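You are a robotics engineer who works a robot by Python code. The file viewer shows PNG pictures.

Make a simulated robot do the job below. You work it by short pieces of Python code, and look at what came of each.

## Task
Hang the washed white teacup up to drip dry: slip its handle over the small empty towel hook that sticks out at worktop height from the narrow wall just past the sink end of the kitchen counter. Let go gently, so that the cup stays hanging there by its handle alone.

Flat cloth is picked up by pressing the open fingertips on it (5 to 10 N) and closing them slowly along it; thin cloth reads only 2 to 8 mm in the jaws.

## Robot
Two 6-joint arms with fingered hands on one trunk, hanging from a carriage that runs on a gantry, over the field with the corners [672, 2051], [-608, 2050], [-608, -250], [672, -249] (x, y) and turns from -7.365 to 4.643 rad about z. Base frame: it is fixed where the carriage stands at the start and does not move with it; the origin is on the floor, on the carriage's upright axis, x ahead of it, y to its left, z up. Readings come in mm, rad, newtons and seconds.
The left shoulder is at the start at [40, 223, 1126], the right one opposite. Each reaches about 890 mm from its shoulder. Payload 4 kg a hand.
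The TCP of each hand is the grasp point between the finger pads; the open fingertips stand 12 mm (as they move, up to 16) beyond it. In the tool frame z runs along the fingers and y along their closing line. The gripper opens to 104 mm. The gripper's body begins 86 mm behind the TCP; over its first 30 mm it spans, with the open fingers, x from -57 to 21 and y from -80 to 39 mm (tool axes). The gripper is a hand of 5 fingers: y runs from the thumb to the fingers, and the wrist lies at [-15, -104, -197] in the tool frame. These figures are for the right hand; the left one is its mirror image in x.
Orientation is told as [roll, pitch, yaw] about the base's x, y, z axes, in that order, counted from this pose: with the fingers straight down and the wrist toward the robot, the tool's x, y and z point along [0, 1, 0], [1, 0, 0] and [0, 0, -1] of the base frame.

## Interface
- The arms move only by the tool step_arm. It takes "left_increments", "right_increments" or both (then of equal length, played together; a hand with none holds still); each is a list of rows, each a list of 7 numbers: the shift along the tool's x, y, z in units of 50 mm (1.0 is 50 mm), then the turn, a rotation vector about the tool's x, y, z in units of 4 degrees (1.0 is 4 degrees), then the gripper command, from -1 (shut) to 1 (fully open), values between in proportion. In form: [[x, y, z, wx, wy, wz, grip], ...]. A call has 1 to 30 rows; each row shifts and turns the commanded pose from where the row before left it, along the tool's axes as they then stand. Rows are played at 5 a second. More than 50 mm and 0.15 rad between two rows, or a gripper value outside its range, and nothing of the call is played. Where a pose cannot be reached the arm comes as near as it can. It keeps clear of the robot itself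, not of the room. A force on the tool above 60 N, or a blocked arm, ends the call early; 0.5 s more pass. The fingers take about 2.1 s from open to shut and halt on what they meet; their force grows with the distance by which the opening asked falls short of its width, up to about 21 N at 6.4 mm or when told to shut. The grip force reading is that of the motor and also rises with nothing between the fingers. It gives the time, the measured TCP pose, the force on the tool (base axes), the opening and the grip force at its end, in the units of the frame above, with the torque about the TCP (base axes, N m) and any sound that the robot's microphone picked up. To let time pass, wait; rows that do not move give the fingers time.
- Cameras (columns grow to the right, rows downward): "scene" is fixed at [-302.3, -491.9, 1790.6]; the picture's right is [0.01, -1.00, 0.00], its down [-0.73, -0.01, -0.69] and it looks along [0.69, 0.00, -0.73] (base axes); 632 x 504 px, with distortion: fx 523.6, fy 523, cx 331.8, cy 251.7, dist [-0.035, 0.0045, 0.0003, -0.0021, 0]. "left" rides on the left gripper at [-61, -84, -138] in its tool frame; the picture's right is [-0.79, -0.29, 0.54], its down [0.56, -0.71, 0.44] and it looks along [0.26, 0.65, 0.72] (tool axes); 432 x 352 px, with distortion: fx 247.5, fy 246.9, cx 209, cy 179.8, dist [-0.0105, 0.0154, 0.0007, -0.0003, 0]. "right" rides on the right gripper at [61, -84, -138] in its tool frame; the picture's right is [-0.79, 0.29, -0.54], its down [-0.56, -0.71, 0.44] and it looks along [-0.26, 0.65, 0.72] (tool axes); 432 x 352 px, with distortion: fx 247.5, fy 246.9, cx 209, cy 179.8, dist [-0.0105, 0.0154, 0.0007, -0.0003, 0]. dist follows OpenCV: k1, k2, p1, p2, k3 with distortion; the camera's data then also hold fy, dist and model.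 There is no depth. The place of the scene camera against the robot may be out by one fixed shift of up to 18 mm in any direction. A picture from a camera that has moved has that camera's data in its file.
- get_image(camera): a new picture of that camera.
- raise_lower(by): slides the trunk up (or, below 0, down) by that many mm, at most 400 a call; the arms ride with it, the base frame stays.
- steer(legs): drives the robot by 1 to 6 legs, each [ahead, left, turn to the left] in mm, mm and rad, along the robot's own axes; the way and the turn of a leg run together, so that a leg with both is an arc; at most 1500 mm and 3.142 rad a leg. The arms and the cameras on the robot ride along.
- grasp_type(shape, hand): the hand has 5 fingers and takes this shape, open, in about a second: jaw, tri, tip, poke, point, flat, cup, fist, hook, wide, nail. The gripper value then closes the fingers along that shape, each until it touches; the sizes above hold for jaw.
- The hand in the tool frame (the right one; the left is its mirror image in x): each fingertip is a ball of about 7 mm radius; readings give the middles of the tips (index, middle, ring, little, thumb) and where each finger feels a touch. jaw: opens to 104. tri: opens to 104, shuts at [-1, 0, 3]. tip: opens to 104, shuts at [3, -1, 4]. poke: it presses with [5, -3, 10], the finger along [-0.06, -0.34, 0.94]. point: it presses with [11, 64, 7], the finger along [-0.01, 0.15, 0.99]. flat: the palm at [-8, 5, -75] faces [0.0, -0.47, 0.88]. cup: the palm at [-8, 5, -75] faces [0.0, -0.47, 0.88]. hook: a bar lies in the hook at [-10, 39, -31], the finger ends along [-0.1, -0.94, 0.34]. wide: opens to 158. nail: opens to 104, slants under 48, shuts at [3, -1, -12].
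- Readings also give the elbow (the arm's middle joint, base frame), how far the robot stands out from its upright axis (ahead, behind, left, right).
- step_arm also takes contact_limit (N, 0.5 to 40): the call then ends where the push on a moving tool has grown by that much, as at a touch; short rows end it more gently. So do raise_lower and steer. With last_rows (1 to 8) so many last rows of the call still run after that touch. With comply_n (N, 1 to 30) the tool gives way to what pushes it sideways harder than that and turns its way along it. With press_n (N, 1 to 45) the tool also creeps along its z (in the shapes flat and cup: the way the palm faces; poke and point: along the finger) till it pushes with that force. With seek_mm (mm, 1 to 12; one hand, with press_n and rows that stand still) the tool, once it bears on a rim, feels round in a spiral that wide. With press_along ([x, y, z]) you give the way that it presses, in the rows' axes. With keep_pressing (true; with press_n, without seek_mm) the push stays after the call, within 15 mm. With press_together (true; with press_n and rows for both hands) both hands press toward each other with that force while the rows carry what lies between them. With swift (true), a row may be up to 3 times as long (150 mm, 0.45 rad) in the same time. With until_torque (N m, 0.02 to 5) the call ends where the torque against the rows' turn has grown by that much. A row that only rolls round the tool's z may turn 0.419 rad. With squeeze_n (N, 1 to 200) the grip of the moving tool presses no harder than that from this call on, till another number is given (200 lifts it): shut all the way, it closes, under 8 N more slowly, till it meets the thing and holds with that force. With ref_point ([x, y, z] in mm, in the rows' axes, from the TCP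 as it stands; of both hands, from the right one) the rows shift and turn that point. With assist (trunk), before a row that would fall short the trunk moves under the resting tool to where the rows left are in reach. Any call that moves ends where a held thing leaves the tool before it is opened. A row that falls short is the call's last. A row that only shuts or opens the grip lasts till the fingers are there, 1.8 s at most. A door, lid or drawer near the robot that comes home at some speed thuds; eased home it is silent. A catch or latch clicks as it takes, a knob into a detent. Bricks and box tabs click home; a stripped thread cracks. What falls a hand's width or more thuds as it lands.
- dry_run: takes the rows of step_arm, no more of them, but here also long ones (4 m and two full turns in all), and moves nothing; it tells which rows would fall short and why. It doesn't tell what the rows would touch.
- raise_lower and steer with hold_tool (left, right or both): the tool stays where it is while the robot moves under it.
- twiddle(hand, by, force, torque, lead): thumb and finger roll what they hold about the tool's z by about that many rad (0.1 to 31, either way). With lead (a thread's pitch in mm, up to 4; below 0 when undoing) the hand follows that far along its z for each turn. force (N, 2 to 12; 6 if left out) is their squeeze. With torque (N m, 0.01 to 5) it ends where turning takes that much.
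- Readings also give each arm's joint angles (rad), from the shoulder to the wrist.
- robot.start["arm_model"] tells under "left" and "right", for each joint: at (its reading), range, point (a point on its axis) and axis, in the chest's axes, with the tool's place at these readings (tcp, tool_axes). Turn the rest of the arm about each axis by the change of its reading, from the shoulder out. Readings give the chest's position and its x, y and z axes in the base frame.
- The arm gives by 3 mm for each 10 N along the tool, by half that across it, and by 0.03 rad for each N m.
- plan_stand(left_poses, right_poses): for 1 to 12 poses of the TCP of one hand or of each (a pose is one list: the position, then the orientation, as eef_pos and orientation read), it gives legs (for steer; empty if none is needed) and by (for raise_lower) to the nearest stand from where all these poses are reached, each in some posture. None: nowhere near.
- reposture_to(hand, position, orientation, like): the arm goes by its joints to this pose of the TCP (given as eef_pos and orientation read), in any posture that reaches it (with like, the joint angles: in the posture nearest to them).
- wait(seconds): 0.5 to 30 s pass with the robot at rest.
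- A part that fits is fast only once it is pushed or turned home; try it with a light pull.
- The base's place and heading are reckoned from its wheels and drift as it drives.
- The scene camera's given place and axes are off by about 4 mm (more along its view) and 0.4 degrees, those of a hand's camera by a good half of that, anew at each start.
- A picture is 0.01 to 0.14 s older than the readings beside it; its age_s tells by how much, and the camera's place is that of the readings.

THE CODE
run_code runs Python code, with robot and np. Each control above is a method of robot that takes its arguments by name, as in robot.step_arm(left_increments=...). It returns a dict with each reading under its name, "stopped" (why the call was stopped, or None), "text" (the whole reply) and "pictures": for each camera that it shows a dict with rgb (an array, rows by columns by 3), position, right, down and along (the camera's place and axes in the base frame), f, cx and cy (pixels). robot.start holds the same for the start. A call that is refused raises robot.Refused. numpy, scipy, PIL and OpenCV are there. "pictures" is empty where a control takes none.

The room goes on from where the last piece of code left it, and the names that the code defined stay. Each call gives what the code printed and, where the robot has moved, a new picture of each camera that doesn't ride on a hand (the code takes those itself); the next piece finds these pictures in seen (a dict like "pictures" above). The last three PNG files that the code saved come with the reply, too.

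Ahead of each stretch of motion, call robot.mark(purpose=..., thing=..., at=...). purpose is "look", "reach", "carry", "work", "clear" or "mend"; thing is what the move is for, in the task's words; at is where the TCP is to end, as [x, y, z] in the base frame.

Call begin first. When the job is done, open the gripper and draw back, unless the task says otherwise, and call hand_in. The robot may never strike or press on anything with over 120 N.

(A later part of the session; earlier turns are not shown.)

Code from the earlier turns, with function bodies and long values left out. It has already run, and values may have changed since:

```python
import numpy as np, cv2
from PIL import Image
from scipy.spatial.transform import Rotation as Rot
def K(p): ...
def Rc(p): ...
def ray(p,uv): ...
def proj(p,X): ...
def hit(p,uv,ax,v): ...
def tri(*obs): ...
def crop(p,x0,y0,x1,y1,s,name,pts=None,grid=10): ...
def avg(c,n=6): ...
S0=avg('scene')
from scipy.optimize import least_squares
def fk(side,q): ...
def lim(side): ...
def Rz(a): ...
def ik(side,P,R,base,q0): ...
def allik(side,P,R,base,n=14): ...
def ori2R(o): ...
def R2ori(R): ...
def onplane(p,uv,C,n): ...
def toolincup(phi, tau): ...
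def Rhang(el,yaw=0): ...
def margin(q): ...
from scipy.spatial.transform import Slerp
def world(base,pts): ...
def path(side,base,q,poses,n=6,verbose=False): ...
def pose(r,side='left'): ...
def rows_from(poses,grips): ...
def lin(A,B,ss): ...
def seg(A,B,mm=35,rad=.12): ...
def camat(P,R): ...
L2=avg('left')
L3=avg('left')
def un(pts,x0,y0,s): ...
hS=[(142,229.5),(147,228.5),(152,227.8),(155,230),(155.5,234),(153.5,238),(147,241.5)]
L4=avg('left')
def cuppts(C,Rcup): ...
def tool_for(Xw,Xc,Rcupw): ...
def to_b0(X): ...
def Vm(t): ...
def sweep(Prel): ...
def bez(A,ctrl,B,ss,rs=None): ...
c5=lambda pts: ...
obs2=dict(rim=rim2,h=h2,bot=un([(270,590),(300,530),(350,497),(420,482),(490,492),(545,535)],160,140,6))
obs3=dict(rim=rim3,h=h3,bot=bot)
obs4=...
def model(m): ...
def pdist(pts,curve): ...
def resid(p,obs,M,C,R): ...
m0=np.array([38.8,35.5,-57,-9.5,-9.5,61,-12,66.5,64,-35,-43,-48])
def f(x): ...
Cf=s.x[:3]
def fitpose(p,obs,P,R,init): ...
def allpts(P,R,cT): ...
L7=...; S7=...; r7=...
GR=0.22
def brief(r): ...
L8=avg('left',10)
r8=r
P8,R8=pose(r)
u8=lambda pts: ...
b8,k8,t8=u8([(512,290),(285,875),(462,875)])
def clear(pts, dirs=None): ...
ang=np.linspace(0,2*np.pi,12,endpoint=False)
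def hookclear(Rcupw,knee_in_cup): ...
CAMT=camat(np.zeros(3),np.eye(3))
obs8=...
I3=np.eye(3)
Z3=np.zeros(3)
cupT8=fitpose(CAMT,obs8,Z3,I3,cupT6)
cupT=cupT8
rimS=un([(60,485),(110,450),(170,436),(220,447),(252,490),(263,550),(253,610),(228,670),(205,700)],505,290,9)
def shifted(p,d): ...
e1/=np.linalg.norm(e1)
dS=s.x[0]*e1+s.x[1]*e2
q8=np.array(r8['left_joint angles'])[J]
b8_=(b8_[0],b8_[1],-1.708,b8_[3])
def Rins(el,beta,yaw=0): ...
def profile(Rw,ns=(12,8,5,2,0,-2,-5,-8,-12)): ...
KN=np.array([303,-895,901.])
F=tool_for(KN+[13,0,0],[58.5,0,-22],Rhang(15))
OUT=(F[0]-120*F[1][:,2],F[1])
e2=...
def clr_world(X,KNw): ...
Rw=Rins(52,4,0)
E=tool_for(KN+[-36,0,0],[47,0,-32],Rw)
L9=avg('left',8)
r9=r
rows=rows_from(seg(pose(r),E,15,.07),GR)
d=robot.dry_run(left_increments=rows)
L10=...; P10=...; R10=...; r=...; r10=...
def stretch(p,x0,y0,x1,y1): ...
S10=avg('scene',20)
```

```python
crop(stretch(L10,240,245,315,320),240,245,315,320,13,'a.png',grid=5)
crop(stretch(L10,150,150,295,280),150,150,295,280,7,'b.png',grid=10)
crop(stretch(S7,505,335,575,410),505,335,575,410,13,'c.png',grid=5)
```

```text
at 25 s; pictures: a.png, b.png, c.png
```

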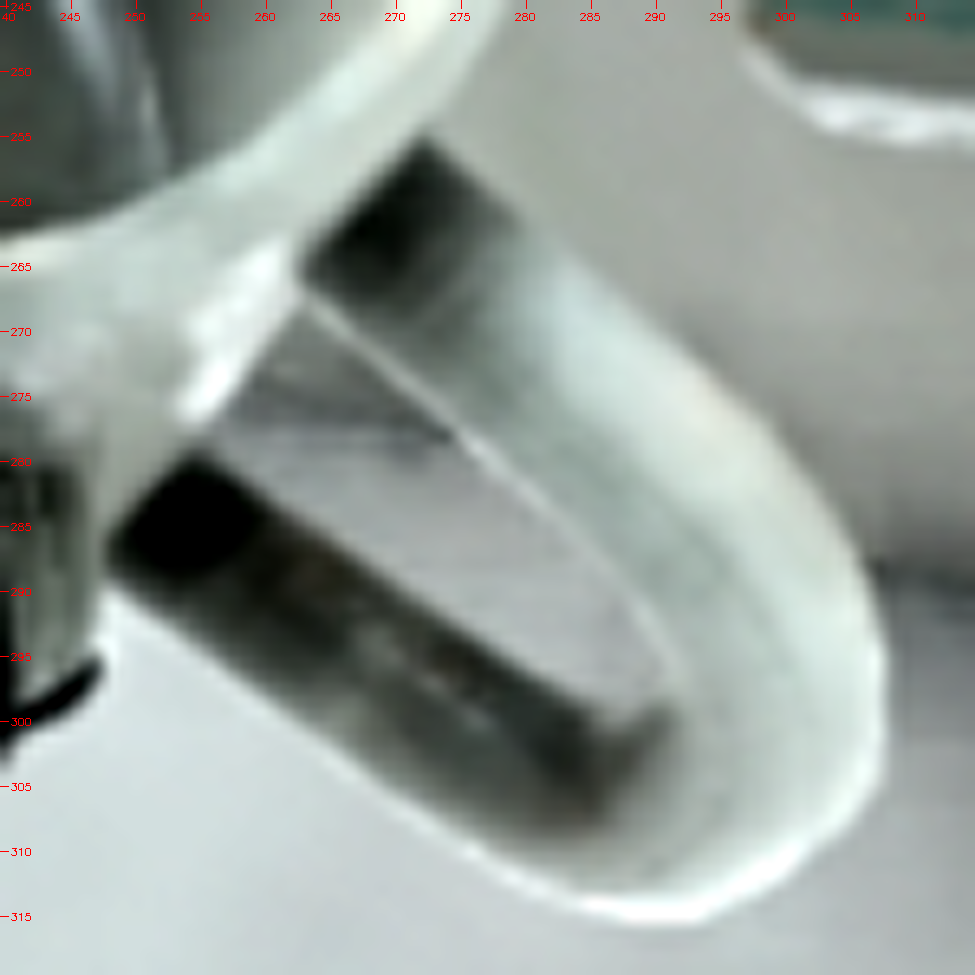

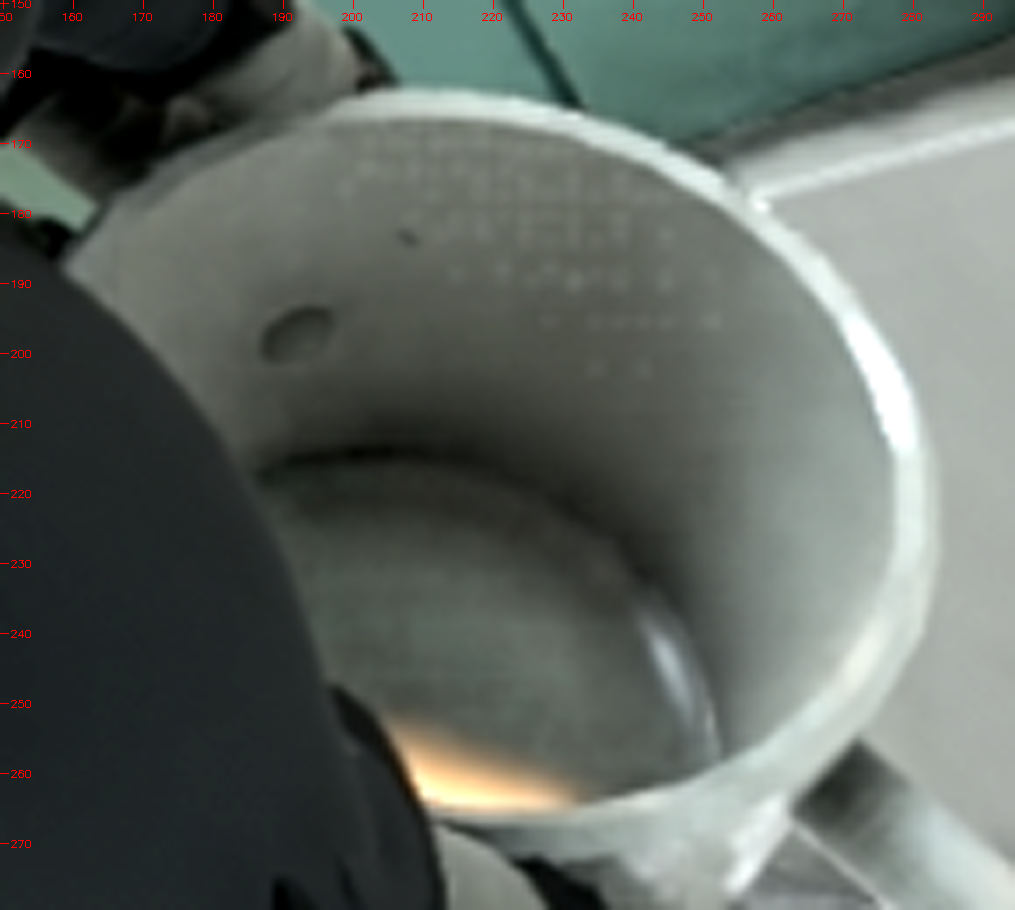

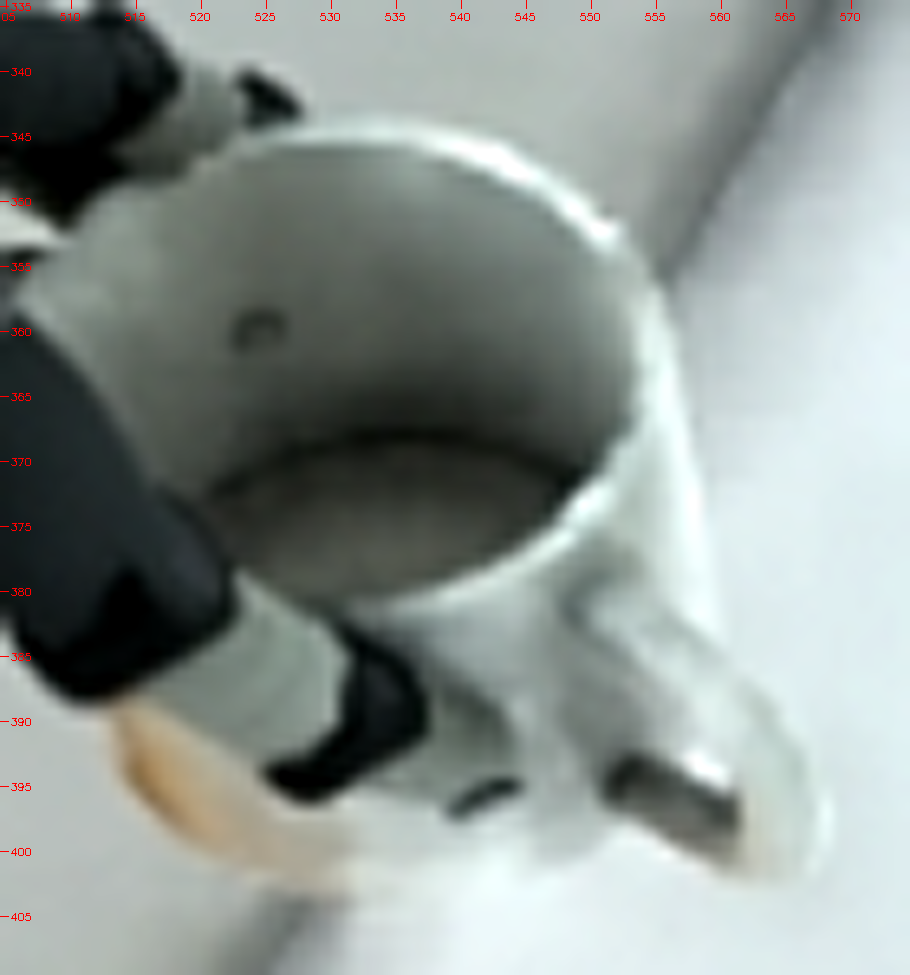

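```python
obs10=dict(h=un([(365,205),(440,272),(530,345),(610,415),(690,495),(760,600),(782,690),(760,765),(700,815),(620,818),(520,778),(400,700),(280,622),(160,535)],240,245,13),
 rim=un([(100,215),(160,172),(240,135),(330,112),(430,103),(530,115),(630,148),(720,197),(800,265),(865,345),(905,430),(917,510),(905,590),(875,660),(825,725),(760,772),(680,805),(600,822),(520,830)],150,150,7),
 bot=un([(265,475),(320,458),(385,452),(450,460),(520,485),(580,520),(640,575),(690,650),(720,730)],150,150,7))
oS10=dict(h=un([(285,735),(350,712),(420,688),(480,688),(530,725),(542,775),(515,825),(450,862),(385,900)],510,295,15),rim=un([(205,650),(235,705),(243,760),(238,815),(218,865)],510,295,15))
oS7=dict(rim=un([(270,143),(350,130),(450,145),(530,178),(605,235),(648,310),(650,390),(625,460),(570,530),(500,577),(420,603)],505,335,13),bot=un([(215,495),(280,455),(400,435),(490,450),(570,485)],505,335,13),h=un([(590,590),(660,645),(730,700),(780,770),(790,830),(760,855),(690,820),(625,785)],505,335,13))
oS8=dict(rim=rimS,h=un([(300,598),(360,590),(430,595)],505,290,9))
oS0=dict(h=hS,rim=[(105,235),(107,229.8),(111.5,225),(118,221),(126,219.6),(133,220.2),(137.6,223),(140.4,227.5),(139.4,233),(134.6,238.5),(127,243.1),(118,244.8),(110.3,243.5),(106,239.7)])
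hk10=dict(top=un([(432,852)],285,180,12)[0],base=un([(765,150)],285,180,12)[0],shaft=un([(265,715),(415,545),(565,375)],285,180,12),post=un([(270,838),(340,845)],285,180,12))
hk9=dict(top=un([(387,828)],235,110,13)[0],base=un([(440,185)],235,110,13)[0],shaft=un([(215,740),(275,595),(330,455)],235,110,13),post=un([(280,833)],235,110,13))
hk8=dict(top=t8,base=b8,shaft=u8([(305,790),(358,655),(428,485)]),post=u8([(380,880)]))
hk7=dict(base=(180.9,119.7))
hkS=dict(top=un([(362,505)],510,295,15)[0],base=un([(195,145)],510,295,15)[0],shaft=un([(228,290),(260,400),(285,480)],510,295,15))
def camfix(p,r):
    q=camat(*pose(r)); q['position']=(q['position']+p['position'])/2; M=Rot.from_matrix([Rc(q),Rc(p)]).mean().as_matrix(); q['right'],q['down'],q['along']=M; return q
def hookres(p,o,hk):
    K_=hk[:3]; d=np.array([np.cos(hk[3]/100),np.sin(hk[3]/100),0]); B=K_+d*hk[4]; T_=K_+[0,0,hk[5]]; uv=proj(p,[K_,B,T_]); out=[]
    if 'top' in o: out+=list(uv[2]-o['top'])
    if 'base' in o: out+=list((uv[1]-o['base'])*.7)
    if 'shaft' in o: out+=list(pdist(o['shaft'],uv[[0,1]])*.7)
    if 'post' in o: out+=list(pdist(o['post'],uv[[0,2]])*.7)
    return np.array(out)
def dpose(T0,v): return T0[0]+v[:3],Rot.from_rotvec(v[3:]/50).as_matrix()@T0[1]
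views=[(camfix(L7,r7),hk7,r7),(camfix(L8,r8),hk8,r8),(camfix(L9,r9),hk9,r9),(camfix(L10,r10),hk10,r10)]
def W(r,cT,d): P,R=pose(r); return P+R@cT[0]+d,R@cT[1]
def fun(x,wS=1.):
    m=x[:12]; M=model(m); rest=x[12:16]; T8=dpose(cupT8,x[16:22]); T10=dpose(cupT8,x[22:28]); dS=x[28:31]; dS0=x[31:34]; hk=x[34:40]; dv=x[40:52].reshape(4,3); dr=x[52:61].reshape(3,3)
    SS=shifted(S10,dS); o=[]
    for (p,ob),d in zip(((L2,obs2),(L3,obs3),(L4,obs4)),dr): o.append(resid(shifted(p,d),ob,M,rest[:3],Rz(rest[3]))/.7)
    o.append(resid(shifted(S0,dS0),oS0,M,rest[:3],Rz(rest[3]))/.5)
    o.append(resid(CAMT,obs8,M,*T8)/.8); o.append(resid(CAMT,obs10,M,*T10)/.6)
    o.append(wS*resid(SS,oS7,M,*W(r7,T8,dv[0]))/.8); o.append(wS*resid(SS,oS8,M,*W(r8,T8,dv[1]))/.5); o.append(wS*resid(SS,oS10,M,*W(r10,T10,dv[3]))/.4)
    for (p,ob,_),d in zip(views,dv): o.append(hookres(shifted(p,d),ob,hk)/.5)
    o.append(wS*hookres(SS,hkS,hk)/.5)
    o+= [(m-m0)/6,dS/12,dS0/12,dv.ravel()/.9,dr.ravel()/.9,[hk[3]/2]]
    return np.concatenate(o)
x_init=np.r_[m0,Cf,-1.15,np.zeros(12),dS,np.zeros(3),KN,0,77,16.5,np.zeros(21)]
for wS in (0.01,1.):
    s=least_squares(fun,x_init,args=(wS,),max_nfev=25); x=s.x; cov=np.linalg.inv(s.jac.T@s.jac); sd=np.sqrt(np.diag(cov))
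    T10=dpose(cupT8,x[22:28]); Cw,Rw=W(r10,T10,x[49:52])
    print('wS',wS,'rms',s.fun.std().round(2),'\nmodel',x[:12],'\nrest',x[12:16],'\nd10',x[22:28],'dS',x[28:31],'\nhook',x[34:40],'sd',sd[34:40],'\ndv',x[40:52])
    print('knee in cup',Rw.T@(x[34:37]-Cw),'el',np.degrees(np.arcsin(Rw[2,2])),'n',Rw[:,1])
```

```text
wS 0.01 rms 0.56 
model [ 39.08   34.594 -53.947  -9.966 -10.595  61.169 -12.878  66.645  64.436
 -36.928 -43.347 -47.37 ] 
rest [519.408 -26.118 975.605  -1.129] 
d10 [-1.167  0.842  0.742  0.503  2.952 -1.242] dS [-1.581 -0.274 -0.902] 
hook [ 308.842 -902.109  895.465   -0.26    77.477   18.468] sd [2.318 2.417 2.405 0.885 1.585 0.596] 
dv [-0.44   0.074 -0.566  0.134 -0.28   0.725  0.019  0.509 -0.76   0.296
 -0.301  0.606]
knee in cup [ 50.664  41.334 -35.558] el 51.85916675592304 n [ 0.991 -0.03  -0.127]
wS 1.0 rms 0.7 
model [ 39.526  35.072 -54.797 -11.01  -12.368  61.678 -14.688  67.205  64.734
 -40.914 -46.413 -49.802] 
rest [520.323 -25.259 973.701  -1.11 ] 
d10 [-0.658  1.916  2.487 -0.28   3.057 -1.942] dS [  3.014  -6.583 -16.398] 
hook [ 303.807 -896.907  900.925   -0.167   74.286   17.775] sd [1.404 1.425 1.454 0.838 1.084 0.516] 
dv [-1.211  0.615 -1.334  0.866 -0.581  1.706  0.106 -0.073  0.056  0.222
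  0.076 -0.336]
knee in cup [ 51.773  33.178 -26.354] el 52.05540685504386 n [ 0.99  -0.013 -0.14 ]
at 25 s; pictures: none, as the robot has not moved
```

```python
sols={}
for wS in (0.01,1.):
    sols[wS]=least_squares(fun,x_init,args=(wS,),max_nfev=25).x
ims=[]
for wS,x in sols.items():
    M=model(x[:12]); T10=dpose(cupT8,x[22:28]); Cw,Rw=W(r10,T10,x[49:52])
    s=least_squares(lambda v:resid(shifted(S10,v[0]*e1+v[1]*e2),oS10,M,Cw,Rw),[0,0]); SS=shifted(S10,s.x[0]*e1+s.x[1]*e2)
    print(wS,'cup resid',s.fun.round(1),'offset',s.x[0]*e1+s.x[1]*e2,'hook resid',hookres(SS,hkS,x[34:40]).round(2))
    hk=x[34:40]; hp=np.array([hk[:3]+[t,t*hk[3]/100,0] for t in np.linspace(0,hk[4],12)]+[hk[:3]+[0,0,z] for z in (hk[5]/2,hk[5])])
    crop(stretch(S10,510,295,555,362),510,295,555,362,13,'t.png',grid=5,pts=np.r_[proj(SS,hp),proj(SS,Cw+np.r_[M['rim'][::2],M['h'][::2]]@Rw.T)]); ims.append(np.array(Image.open('t.png')))
    # depth of the hook along the hand camera's rays that best fits the scene picture
    o=views[3][0]['position']+x[49:52]
    for k in (.92,.94,.96,.98,1,1.02):
        h2_=hk.copy(); h2_[:3]=o+(hk[:3]-o)*k; h2_[4:]*=k
        print('   k',k,'knee in cup',Rw.T@(h2_[:3]-Cw),hookres(SS,hkS,h2_).round(1))
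Image.fromarray(np.hstack(ims)).save('a.png')
```

```text
0.01 cup resid [-1.8 -1.8 -2.4 -3.2 -2.9 -1.7 -0.3  0.6  0.8  1.8  1.5  0.9  0.5 -0.2] offset [-1.512 -2.237  0.   ] hook resid [ 0.82  1.94  0.34  0.83 -0.54 -0.58 -0.53]
   k 0.92 knee in cup [ 50.692  31.412 -23.367] [-0.6  2.7 -0.1  2.5  0.3  0.3  0.3]
   k 0.94 knee in cup [ 50.685  33.893 -26.415] [-0.2  2.5  0.   2.   0.1  0.1  0.1]
   k 0.96 knee in cup [ 50.678  36.373 -29.463] [ 0.1  2.3  0.1  1.6 -0.1 -0.2 -0.1]
   k 0.98 knee in cup [ 50.671  38.853 -32.511] [ 0.5  2.1  0.2  1.2 -0.3 -0.4 -0.3]
   k 1 knee in cup [ 50.664  41.334 -35.558] [ 0.8  1.9  0.3  0.8 -0.5 -0.6 -0.5]
   k 1.02 knee in cup [ 50.657  43.814 -38.606] [ 1.2  1.8  0.4  0.4 -0.8 -0.8 -0.7]
1.0 cup resid [-2.  -2.  -2.6 -3.3 -3.  -1.7  0.1  1.   1.2  2.3  2.   1.4  0.9  0.1] offset [-1.869 -2.765  0.   ] hook resid [-0.73  2.49 -0.45  1.78  0.49  0.46  0.51]
   k 0.92 knee in cup [ 51.581  23.723 -14.758] [-2.1  3.2 -0.8  3.4  1.3  1.3  1.4]
   k 0.94 knee in cup [ 51.629  26.087 -17.657] [-1.7  3.  -0.7  3.   1.1  1.1  1.1]
   k 0.96 knee in cup [ 51.677  28.451 -20.556] [-1.4  2.8 -0.6  2.6  0.9  0.9  0.9]
   k 0.98 knee in cup [ 51.725  30.815 -23.455] [-1.1  2.7 -0.5  2.2  0.7  0.7  0.7]
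   k 1 knee in cup [ 51.773  33.178 -26.354] [-0.7  2.5 -0.5  1.8  0.5  0.5  0.5]
   k 1.02 knee in cup [ 51.821  35.542 -29.253] [-0.4  2.3 -0.4  1.4  0.3  0.3  0.3]
at 25 s; pictures: t.png, a.png
```

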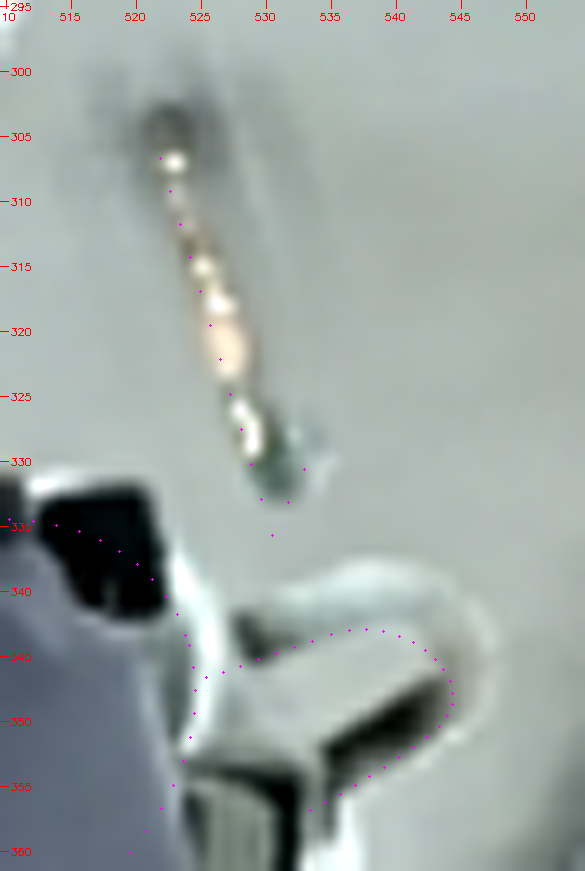

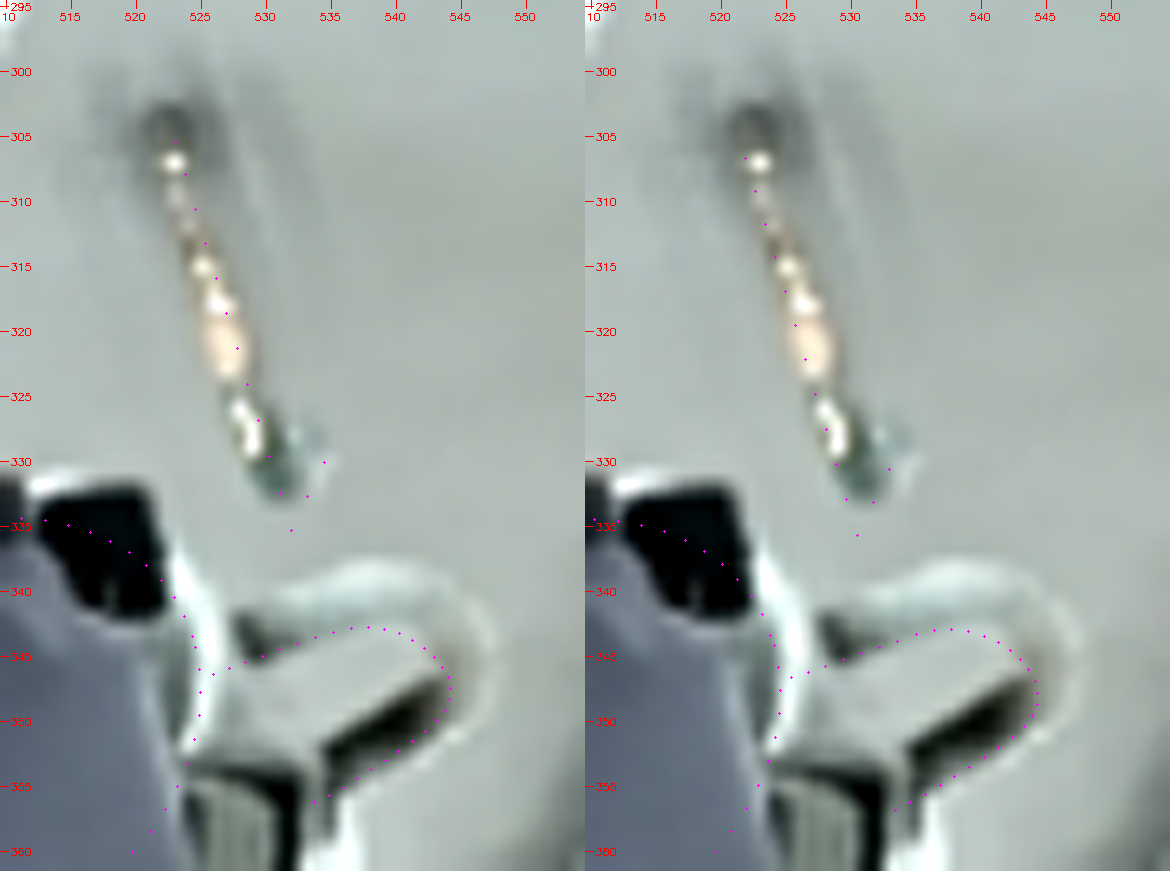

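```python
vd=ray(S10,(533,340))[1]; E1=np.cross(vd,[0,0,1]); E1/=np.linalg.norm(E1); E2=np.cross(vd,E1)
ims=[]
for wS,x in sols.items():
    M=model(x[:12]); T10=dpose(cupT8,x[22:28]); Cw,Rw=W(r10,T10,x[49:52])
    s=least_squares(lambda v:resid(shifted(S10,v[0]*E1+v[1]*E2),oS10,M,Cw,Rw),[0,0]); SS=shifted(S10,s.x[0]*E1+s.x[1]*E2)
    print(wS,'cup resid',s.fun.round(1),'offset',s.x[0]*E1+s.x[1]*E2,'hook resid',hookres(SS,hkS,x[34:40]).round(2))
    hk=x[34:40]; hp=np.array([hk[:3]+[t,t*hk[3]/100,0] for t in np.linspace(0,hk[4],12)]+[hk[:3]+[0,0,z] for z in (hk[5]/2,hk[5])])
    crop(stretch(S10,510,295,555,362),510,295,555,362,13,'t.png',grid=5,pts=np.r_[proj(SS,hp),proj(SS,Cw+np.r_[M['rim'][::2],M['h'][::2]]@Rw.T)]); ims.append(np.array(Image.open('t.png')))
    o=views[3][0]['position']+x[49:52]
    for k in (.92,.94,.96,.98,1,1.02):
        h2_=hk.copy(); h2_[:3]=o+(hk[:3]-o)*k; h2_[4:]*=k
        print('   k',k,'knee in cup',Rw.T@(h2_[:3]-Cw),hookres(SS,hkS,h2_).round(1),h2_[:3])
Image.fromarray(np.hstack(ims)).save('a.png')
```

```text
0.01 cup resid [-0.2 -0.1 -0.3 -0.7 -0.6 -0.4 -1.  -0.5 -0.5 -0.4 -0.4 -0.4 -0.4 -0.6] offset [-4.548 -0.    -3.054] hook resid [ 1.95 -0.16  1.08 -0.56 -1.67 -1.72 -1.68]
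   k 0.92 knee in cup [ 50.692  31.412 -23.367] [ 0.6  0.6  0.7  1.  -0.8 -0.9 -0.8] [ 300.454 -894.447  906.327]
   k 0.94 knee in cup [ 50.685  33.893 -26.415] [ 0.9  0.4  0.8  0.6 -1.  -1.1 -1. ] [ 302.551 -896.363  903.612]
   k 0.96 knee in cup [ 50.678  36.373 -29.463] [ 1.3  0.2  0.9  0.2 -1.3 -1.3 -1.3] [ 304.648 -898.278  900.896]
   k 0.98 knee in cup [ 50.671  38.853 -32.511] [ 1.6  0.   1.  -0.2 -1.5 -1.5 -1.5] [ 306.745 -900.193  898.181]
   k 1 knee in cup [ 50.664  41.334 -35.558] [ 1.9 -0.2  1.1 -0.6 -1.7 -1.7 -1.7] [ 308.842 -902.109  895.465]
   k 1.02 knee in cup [ 50.657  43.814 -38.606] [ 2.3 -0.3  1.2 -1.  -1.9 -1.9 -1.9] [ 310.94  -904.024  892.75 ]
1.0 cup resid [-0.1 -0.1 -0.2 -0.5 -0.3 -0.  -0.7 -0.3 -0.3 -0.3 -0.2 -0.2 -0.1 -0.3] offset [-5.346 -0.164 -3.515] hook resid [ 0.59  0.06  0.42  0.17 -0.83 -0.87 -0.83]
   k 0.92 knee in cup [ 51.581  23.723 -14.758] [-0.7  0.8  0.1  1.7 -0.  -0.1 -0. ] [ 295.815 -889.631  911.275]
   k 0.94 knee in cup [ 51.629  26.087 -17.657] [-0.4  0.6  0.2  1.3 -0.2 -0.3 -0.2] [ 297.813 -891.45   908.688]
   k 0.96 knee in cup [ 51.677  28.451 -20.556] [-0.1  0.4  0.2  0.9 -0.4 -0.5 -0.4] [ 299.811 -893.269  906.1  ]
   k 0.98 knee in cup [ 51.725  30.815 -23.455] [ 0.3  0.2  0.3  0.6 -0.6 -0.7 -0.6] [ 301.809 -895.088  903.513]
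   k 1 knee in cup [ 51.773  33.178 -26.354] [ 0.6  0.1  0.4  0.2 -0.8 -0.9 -0.8] [ 303.807 -896.907  900.925]
   k 1.02 knee in cup [ 51.821  35.542 -29.253] [ 0.9 -0.1  0.5 -0.2 -1.  -1.1 -1. ] [ 305.805 -898.726  898.338]
at 25 s; pictures: t.png, a.png
```

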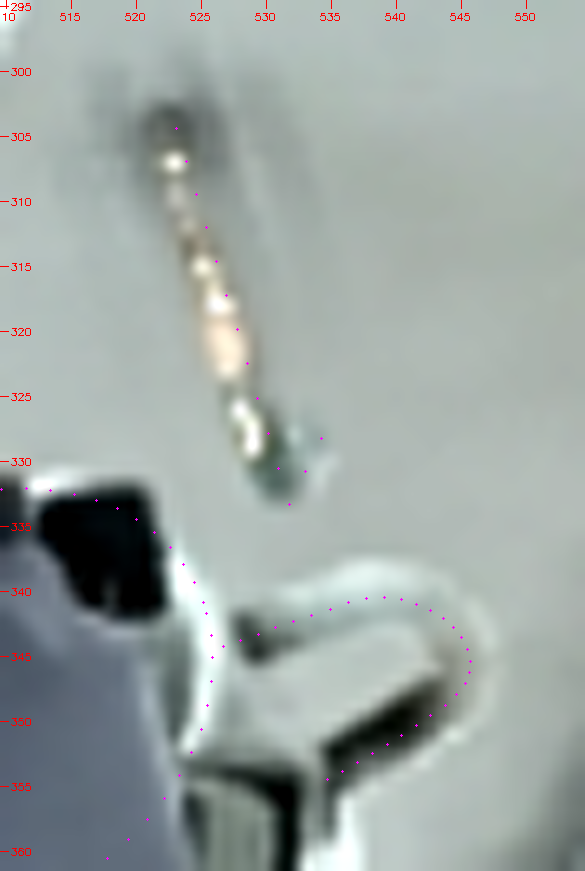

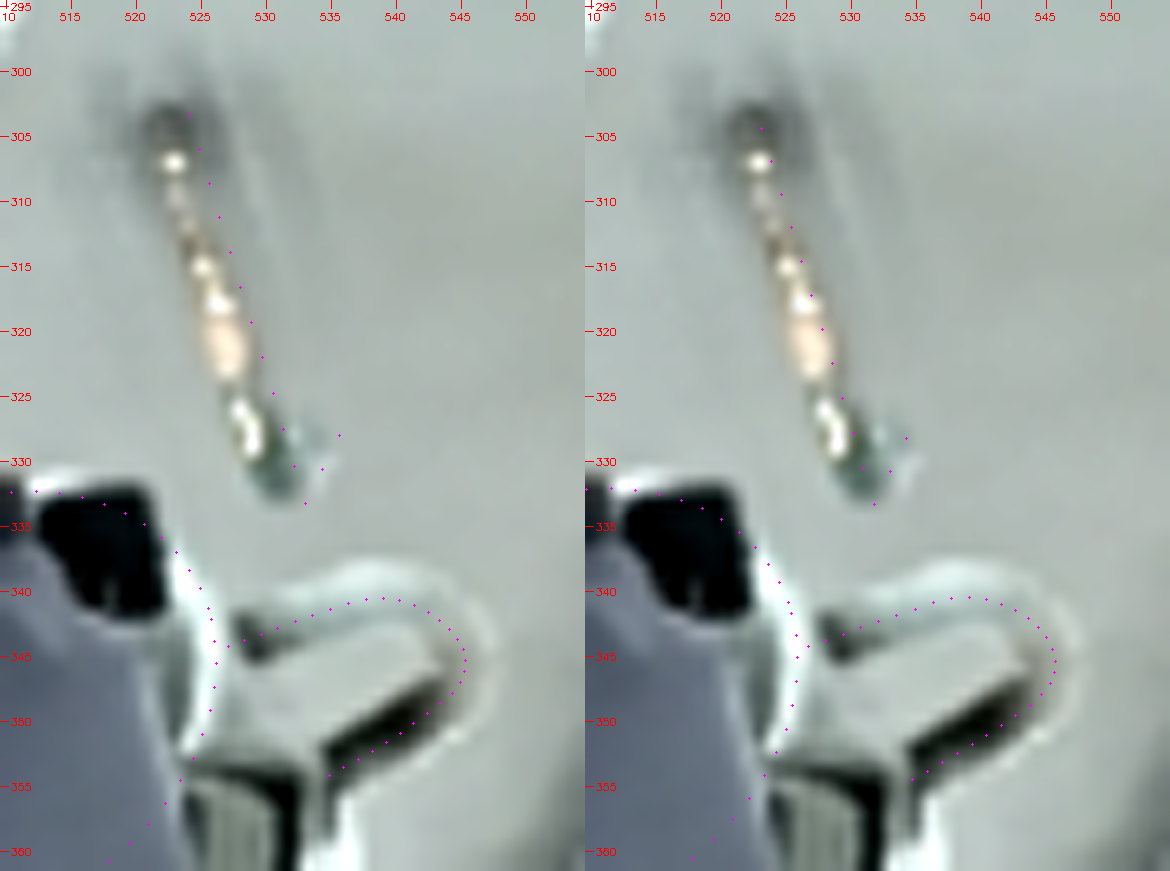

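```python
x=sols[1.]; MOD=model(x[:12]); cupT=dpose(cupT8,x[22:28])
hc=np.r_[[[36,0,-11]],MOD['h'],[[35,0,-50.3]]]
def clear(pts):
    d1=np.linalg.norm(pts[:,None]-hc[None],axis=-1).min(1)-3.7
    rw=41.5+0.035*np.clip(pts[:,2],-65,0); dr=np.hypot(pts[:,0],pts[:,1])-rw; dz=np.maximum(pts[:,2]-1,-64-pts[:,2])
    return np.minimum(d1,np.where(dz>0,np.hypot(np.maximum(dr,0),dz),dr))
bt=np.linspace(0,np.pi/2,6)
axis_pts=np.r_[[[t,0,0] for t in np.arange(5,50,2.)],np.c_[5-5*np.sin(bt),0*bt,5-5*np.cos(bt)],[[0,0,z] for z in np.arange(7,15,2.)]]
top_pts=np.c_[3.75*np.cos(ang),3.75*np.sin(ang),0*ang+18]
def hookclear(Rcupw,k): return min((clear(axis_pts@Rcupw+k)-3.75).min(),clear(top_pts@Rcupw+k).min())
Cw,Rw=W(r10,cupT,np.zeros(3))
pr=profile(Rw,(16,12,8,5,2,0,-2,-5,-8,-12)); print(pr.round(1).T)
print('a-tolerance at n=0',[(a_,round(max(hookclear(Rw,np.array([h_,0,a_])) for h_ in (45.5,46.5,47.5)),1)) for a_ in range(-42,-24,2)])
o=views[3][0]['position']; KN=x[34:37]-x[49:52]; KN=o+(KN-o)*1.01; print(KN,'knee in cup now',Rw.T@(KN-Cw))
tgt=np.array([47,17,-35.5])
Pn=P10+(KN-(Cw+Rw@tgt)); print(Pn,Pn-P10)
ps=bez((P10,R10),P10+(Pn-P10)*[.3,1,1],(Pn,R10),np.linspace(0,1,6))
robot.mark(purpose='carry',thing='white teacup',at=list(map(float,F[0])))
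r=robot.step_arm(left_increments=rows_from(ps,GR),contact_limit=2.0); brief(r)
L11=avg('left',10); S11=avg('scene',20); r11=r; P11,R11=pose(r)
def hookpts(K_): return np.array([K_+[t,0,0] for t in range(0,76,5)]+[K_+[0,0,z] for z in (6,12,18)])
crop(stretch(L11,235,215,345,325),235,215,345,325,9,'a.png',grid=5,pts=np.r_[proj(CAMT,allpts(Z3,I3,cupT)),proj(camfix(L11,r11),hookpts(KN))])
crop(stretch(S11,510,295,555,362),510,295,555,362,15,'c.png',grid=5)
```

```text
[[ 16.   12.    8.    5.    2.    0.   -2.   -5.   -8.  -12. ]
 [  9.    6.7   4.9   4.1   3.6   3.4   3.5   4.1   5.1   7.4]
 [ 48.8  47.9  47.1  46.9  46.8  46.9  47.1  47.7  48.8  50.8]
 [-43.8 -41.8 -40.  -39.  -38.1 -37.7 -36.9 -36.4 -35.2 -32.7]]
a-tolerance at n=0 [(-42, np.float64(-0.2)), (-40, np.float64(1.7)), (-38, np.float64(3.1)), (-36, np.float64(3.0)), (-34, np.float64(1.3)), (-32, np.float64(-0.6)), (-30, np.float64(-2.3)), (-28, np.float64(-2.7)), (-26, np.float64(-3.8))]
[ 304.583 -897.892  899.968] knee in cup now [ 51.797  34.36  -27.803]
[ 284.961 -855.117  884.319] [18.461  0.583  6.519]
stopped None t 26.0
  left_eef_pos [283.1, -855.3, 884.4]
  left_orientation [-0.973, 0.621, 0.981]
  left_ft_force [1.1, -0.4, -2.3]
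  left_ft_torque [0.07, 0.0, 0.01]
  left_finger_gap 67.3
  left_gripper_force 14.9
  left_touch [[-10.6, 41.3, 4.0], [9.5, 39.4, 3.8], [26.9, 36.0, 2.8], None, [1.0, -35.3, 1.5]]
  left_fingertips [[-9.8, 45.9, 4.3], [9.9, 43.4, 3.9], [28.9, 41.1, 1.6], [51.0, 38.3, -12.1], [0.5, -38.9, 2.6]]
at 26 s; pictures: scene, a.png, c.png
```

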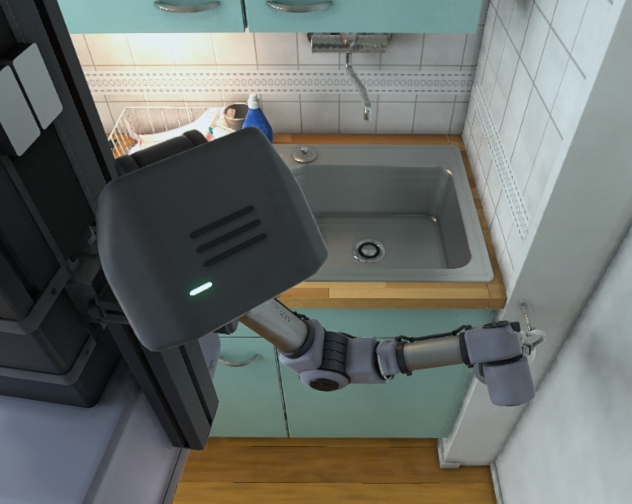

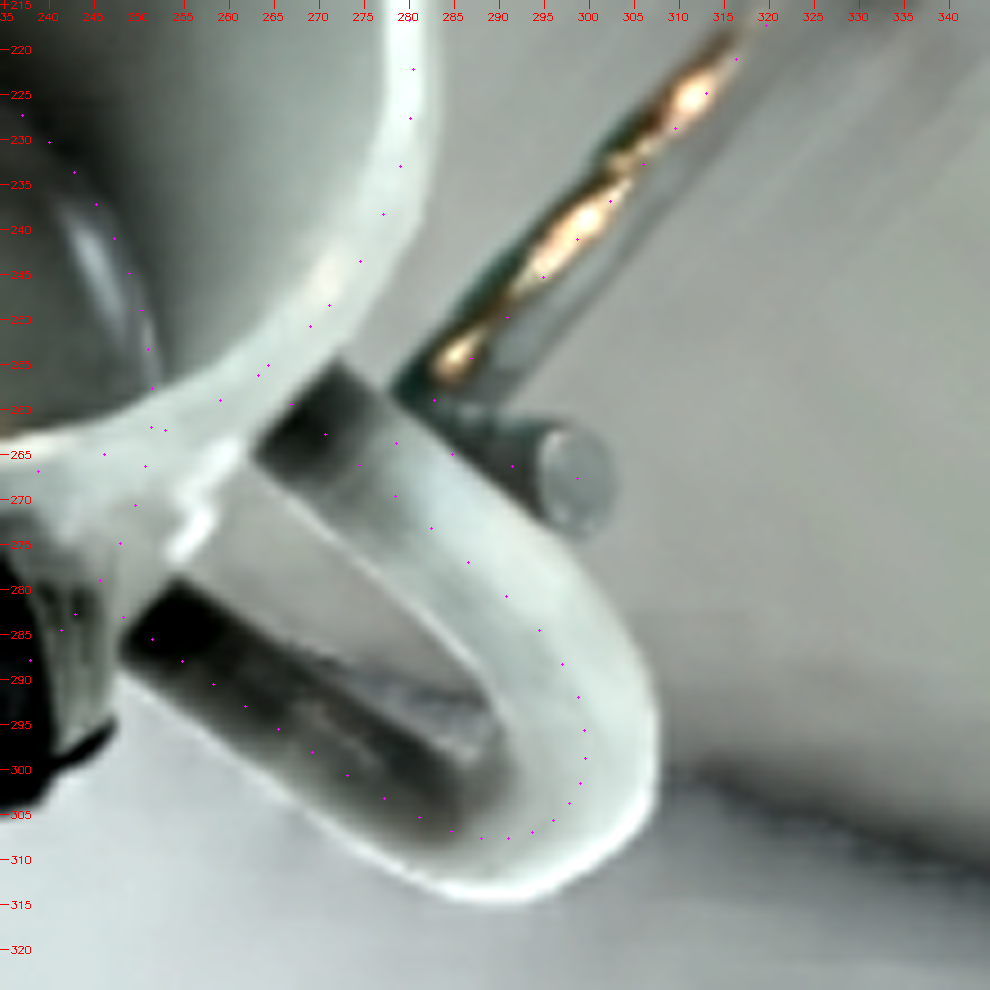

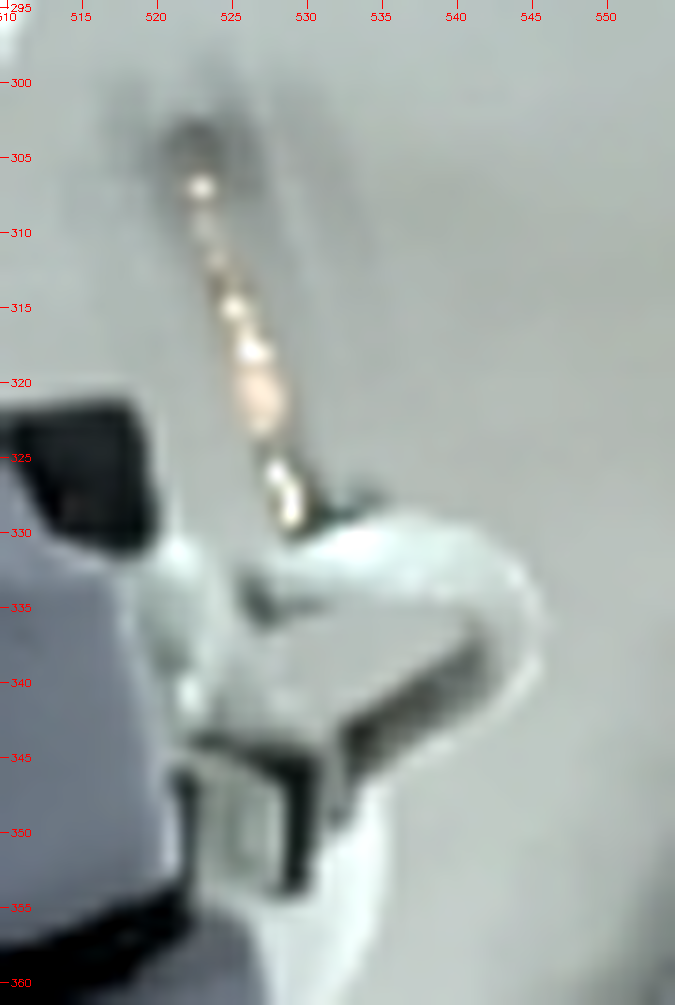

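```python
Cw,Rw=W(r11,cupT,np.zeros(3)); k0=Rw.T@(KN-Cw); print('knee now',k0,'thumb',cupT[1].T@(np.array(r11['left_fingertips'][4])-cupT[0]))
way=np.array([k0,[46.8,10,-37.3],[46.8,3,-37.2],[47,-2,-36.6],[48.3,-7,-35.3],[50,-12,-33.5]])
nn=np.r_[k0[1],np.arange(k0[1]-3,-12,-2.5),-12]
ks=np.c_[np.interp(-nn,-way[:,1],way[:,0]),nn,np.interp(-nn,-way[:,1],way[:,2])]
ps=[(P11+Rw@(k0-k),R11) for k in ks]; print(ps[-1][0])
robot.mark(purpose='carry',thing='white teacup handle over the towel hook',at=list(map(float,ps[-1][0])))
r=robot.step_arm(left_increments=rows_from(ps,GR),contact_limit=2.0); brief(r)
L12=avg('left',10); S12=avg('scene',20); r12=r; P12,R12=pose(r)
Cw,Rw=W(r12,cupT,np.zeros(3)); print('knee now',Rw.T@(KN-Cw))
crop(stretch(L12,215,215,325,325),215,215,325,325,9,'a.png',grid=5,pts=np.r_[proj(CAMT,allpts(Z3,I3,cupT)),proj(camfix(L12,r12),hookpts(KN))])
crop(stretch(S12,510,295,555,362),510,295,555,362,15,'c.png',grid=5)
```

```text
knee now [ 46.928  18.893 -35.213] thumb [ 36.023 -19.845 -26.764]
[ 313.258 -854.331  876.897]
stopped None t 29.1
  left_eef_pos [315.6, -854.4, 876.4]
  left_orientation [-0.975, 0.621, 0.981]
  left_ft_force [0.2, 0.2, -2.0]
  left_ft_torque [0.06, 0.01, 0.01]
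  left_finger_gap 68.3
  left_gripper_force 16.9
  left_touch [[-10.2, 41.7, 3.8], [9.7, 38.5, 4.0], [27.0, 37.0, 1.8], None, [0.6, -34.9, 1.7]]
  left_fingertips [[-9.8, 45.9, 4.3], [9.9, 43.4, 3.9], [29.6, 42.0, -0.4], [51.0, 38.3, -12.1], [0.5, -37.9, 3.4]]
knee now [ 50.063 -14.404 -33.374]
at 29 s; pictures: scene, a.png, c.png
```

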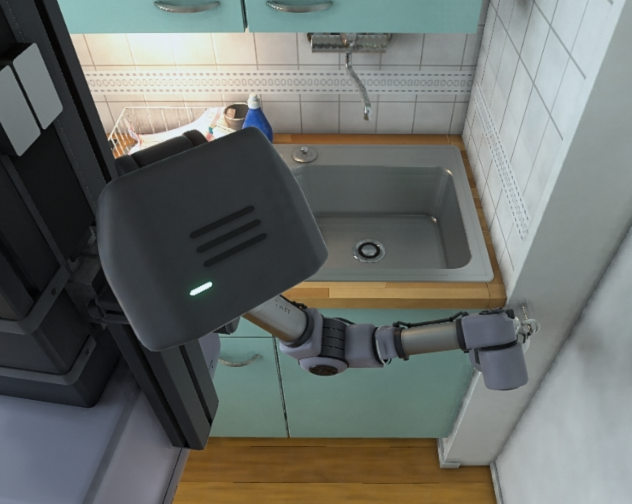

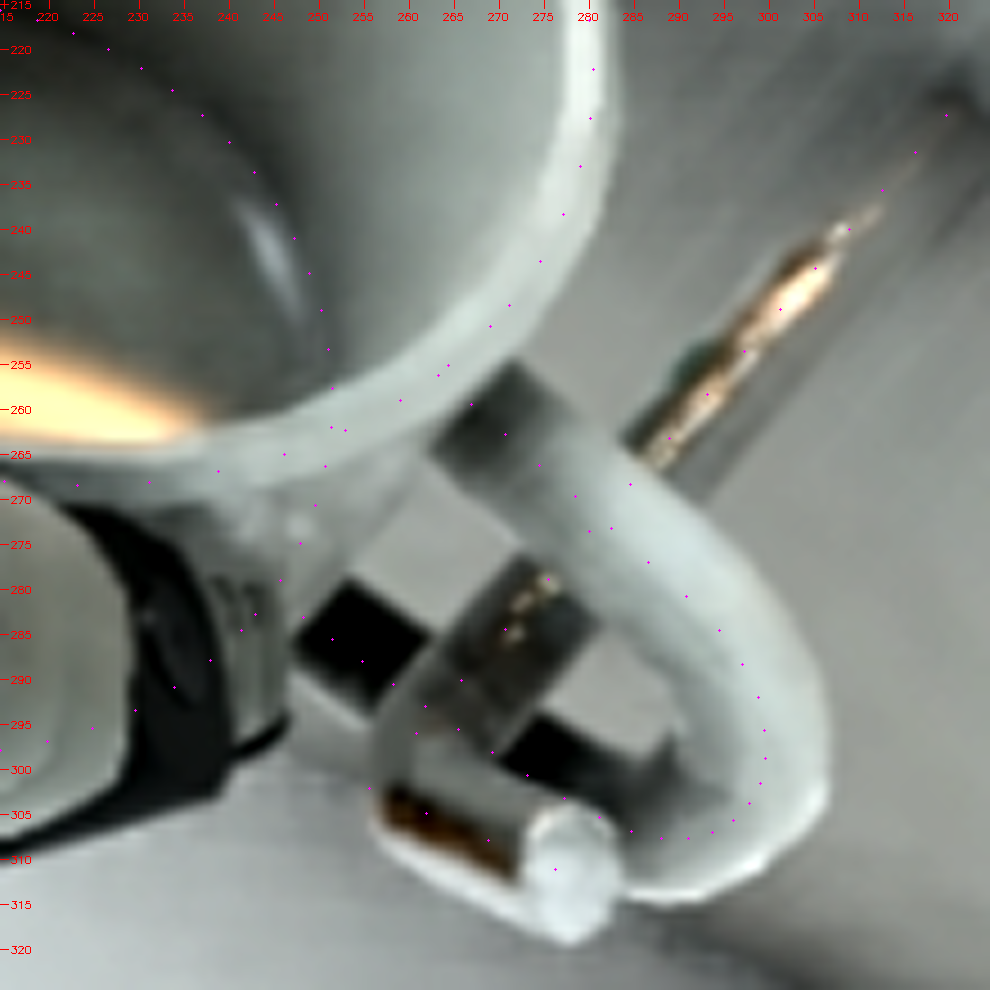

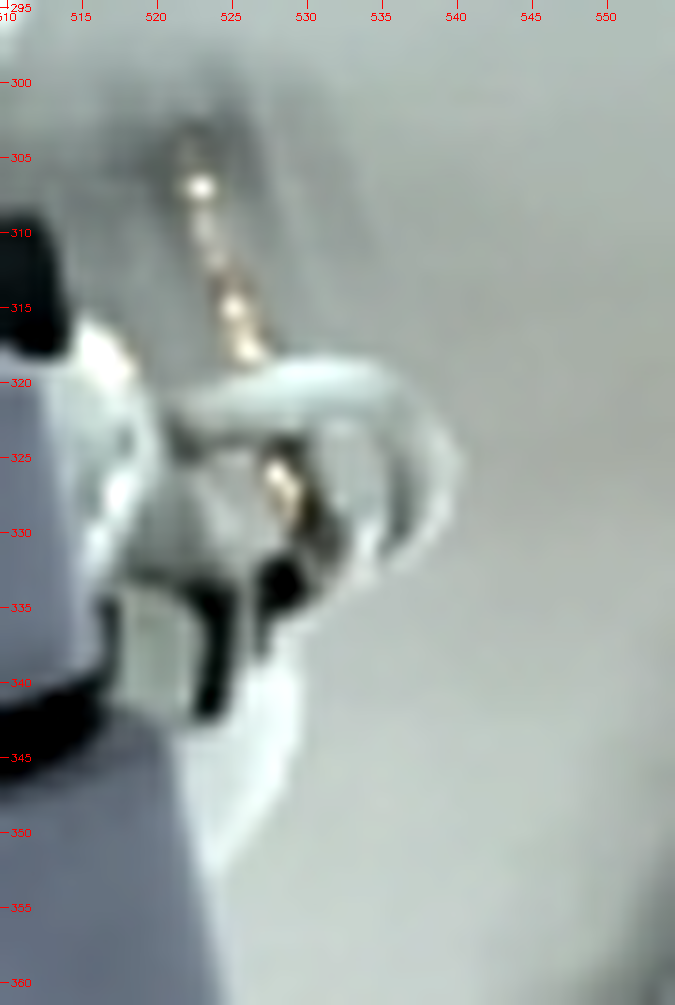

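```python
hk11=dict(top=un([(575,482)],235,215,9)[0],shaft=un([(470,355),(570,245),(670,135)],235,215,9))
hk12=dict(top=un([(572,873)],215,215,9)[0],shaft=un([(480,690),(555,600),(700,440),(800,315)],215,215,9),post=un([(450,808)],215,215,9))
vs=views+[(camfix(L11,r11),hk11,r11),(camfix(L12,r12),hk12,r12)]
def f(y):
    dv=y[6:].reshape(-1,3); return np.concatenate([hookres(shifted(p,d),ob,y[:6])/.5 for (p,ob,_),d in zip(vs,dv)]+[dv.ravel()/.8,[y[3]/2]])
s=least_squares(f,np.r_[KN,0,76,18,np.zeros(18)]); print('hand-only hook',s.x[:6],s.x[6:].reshape(-1,3)[-1])
KH=s.x[:3]-s.x[-3:]; print('knee in cup',Rw.T@(KH-Cw))
KN2=(KH+KN)/2; k0=Rw.T@(KN2-Cw); print(KN2,k0)
# natural hanging point
g=np.array([[h_,0,a_] for h_ in np.arange(44,63,.25) for a_ in np.arange(-44,-14,.25)]); g=g[clear(g)>=3.75]
for com in ([2,0,-36],[2,0,-39],[2,0,-42]):
    d=g-com; i=np.linalg.norm(d,axis=1).argmax(); print(com,g[i],np.degrees(np.arctan2(d[i,2],d[i,0])).round(1))
```

```text
hand-only hook [ 307.085 -900.619  896.891   -0.497   76.827   18.258] [ 0.177  0.639 -0.243]
knee in cup [ 51.215 -11.665 -37.365]
[ 305.746 -899.575  898.551] [ 50.639 -13.034 -35.369]
[2, 0, -36] [ 60.5    0.   -26.75] 9.0
[2, 0, -39] [ 60.5    0.   -26.75] 11.8
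[2, 0, -42] [ 60.25   0.   -25.75] 15.6
at 29 s; pictures: none, as the robot has not moved
```

```python
KN=KN2; Rend=Rhang(12); kend=np.array([54,-13,-29.])
s_=Slerp([0,1],Rot.from_matrix([Rw,Rend])); ss=np.array([0,.04,.12,.22,.33,.44,.55,.66,.77,.87,.95,1])
ps=[tool_for(KN,k0+(kend-k0)*min(1,t*1.5),s_(t).as_matrix()) for t in ss]
print(ps[0][0],P12,ps[-1][0],[round(clr_world(X,KN),1) for X in ps])
rows=rows_from(ps,GR); d=robot.dry_run(left_increments=rows); print(d['text'])
if 'every row is in reach' in d['text']:
    robot.mark(purpose='carry',thing='white teacup onto the towel hook',at=list(map(float,ps[-1][0]-[0,0,6])))
    r=robot.step_arm(left_increments=rows,contact_limit=2.5); brief(r)
    L13=avg('left',10); S13=avg('scene',20); r13=r; P13,R13=pose(r)
    Cw,Rw=W(r13,cupT,np.zeros(3)); print('knee now',Rw.T@(KN-Cw))
    crop(stretch(L13,215,215,345,340),215,215,345,340,8,'a.png',grid=5,pts=np.r_[proj(CAMT,allpts(Z3,I3,cupT)),proj(camfix(L13,r13),hookpts(KN))])
    crop(stretch(S13,480,295,555,375),480,295,555,375,12,'c.png',grid=5)
```

```text
[ 315.6 -854.4  876.4] [ 315.6 -854.4  876.4] [ 317.925 -884.261  848.719] [np.float64(5.0), np.float64(5.2), np.float64(5.7), np.float64(6.3), np.float64(7.0), np.float64(7.0), np.float64(6.6), np.float64(6.2), np.float64(6.0), np.float64(5.8), np.float64(5.7), np.float64(5.6)]
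every row is in reach
left fingertips at the last pose, as now bent (base frame): [[350.0, -873.0, 816.0], [336.0, -885.0, 808.0], [320.0, -894.0, 798.0], [298.0, -897.0, 789.0], [299.0, -894.0, 881.0]]
stopped None t 31.8
  left_eef_pos [316.5, -883.6, 849.8]
  left_orientation [-1.92, 0.983, 0.33]
  left_ft_force [0.0, 0.1, -2.3]
  left_ft_torque [0.05, 0.02, 0.0]
  left_finger_gap 67.3
  left_gripper_force 14.3
  left_touch [[-10.0, 42.3, 4.2], [9.0, 38.8, 4.2], [27.0, 36.9, 2.4], None, [0.5, -34.5, 2.1]]
  left_fingertips [[-9.8, 45.9, 4.3], [9.9, 43.4, 3.9], [29.6, 42.0, -0.4], [51.0, 38.3, -12.1], [0.0, -38.5, 3.2]]
knee now [ 53.136 -11.271 -29.938]
at 32 s; pictures: scene, a.png, c.png
```

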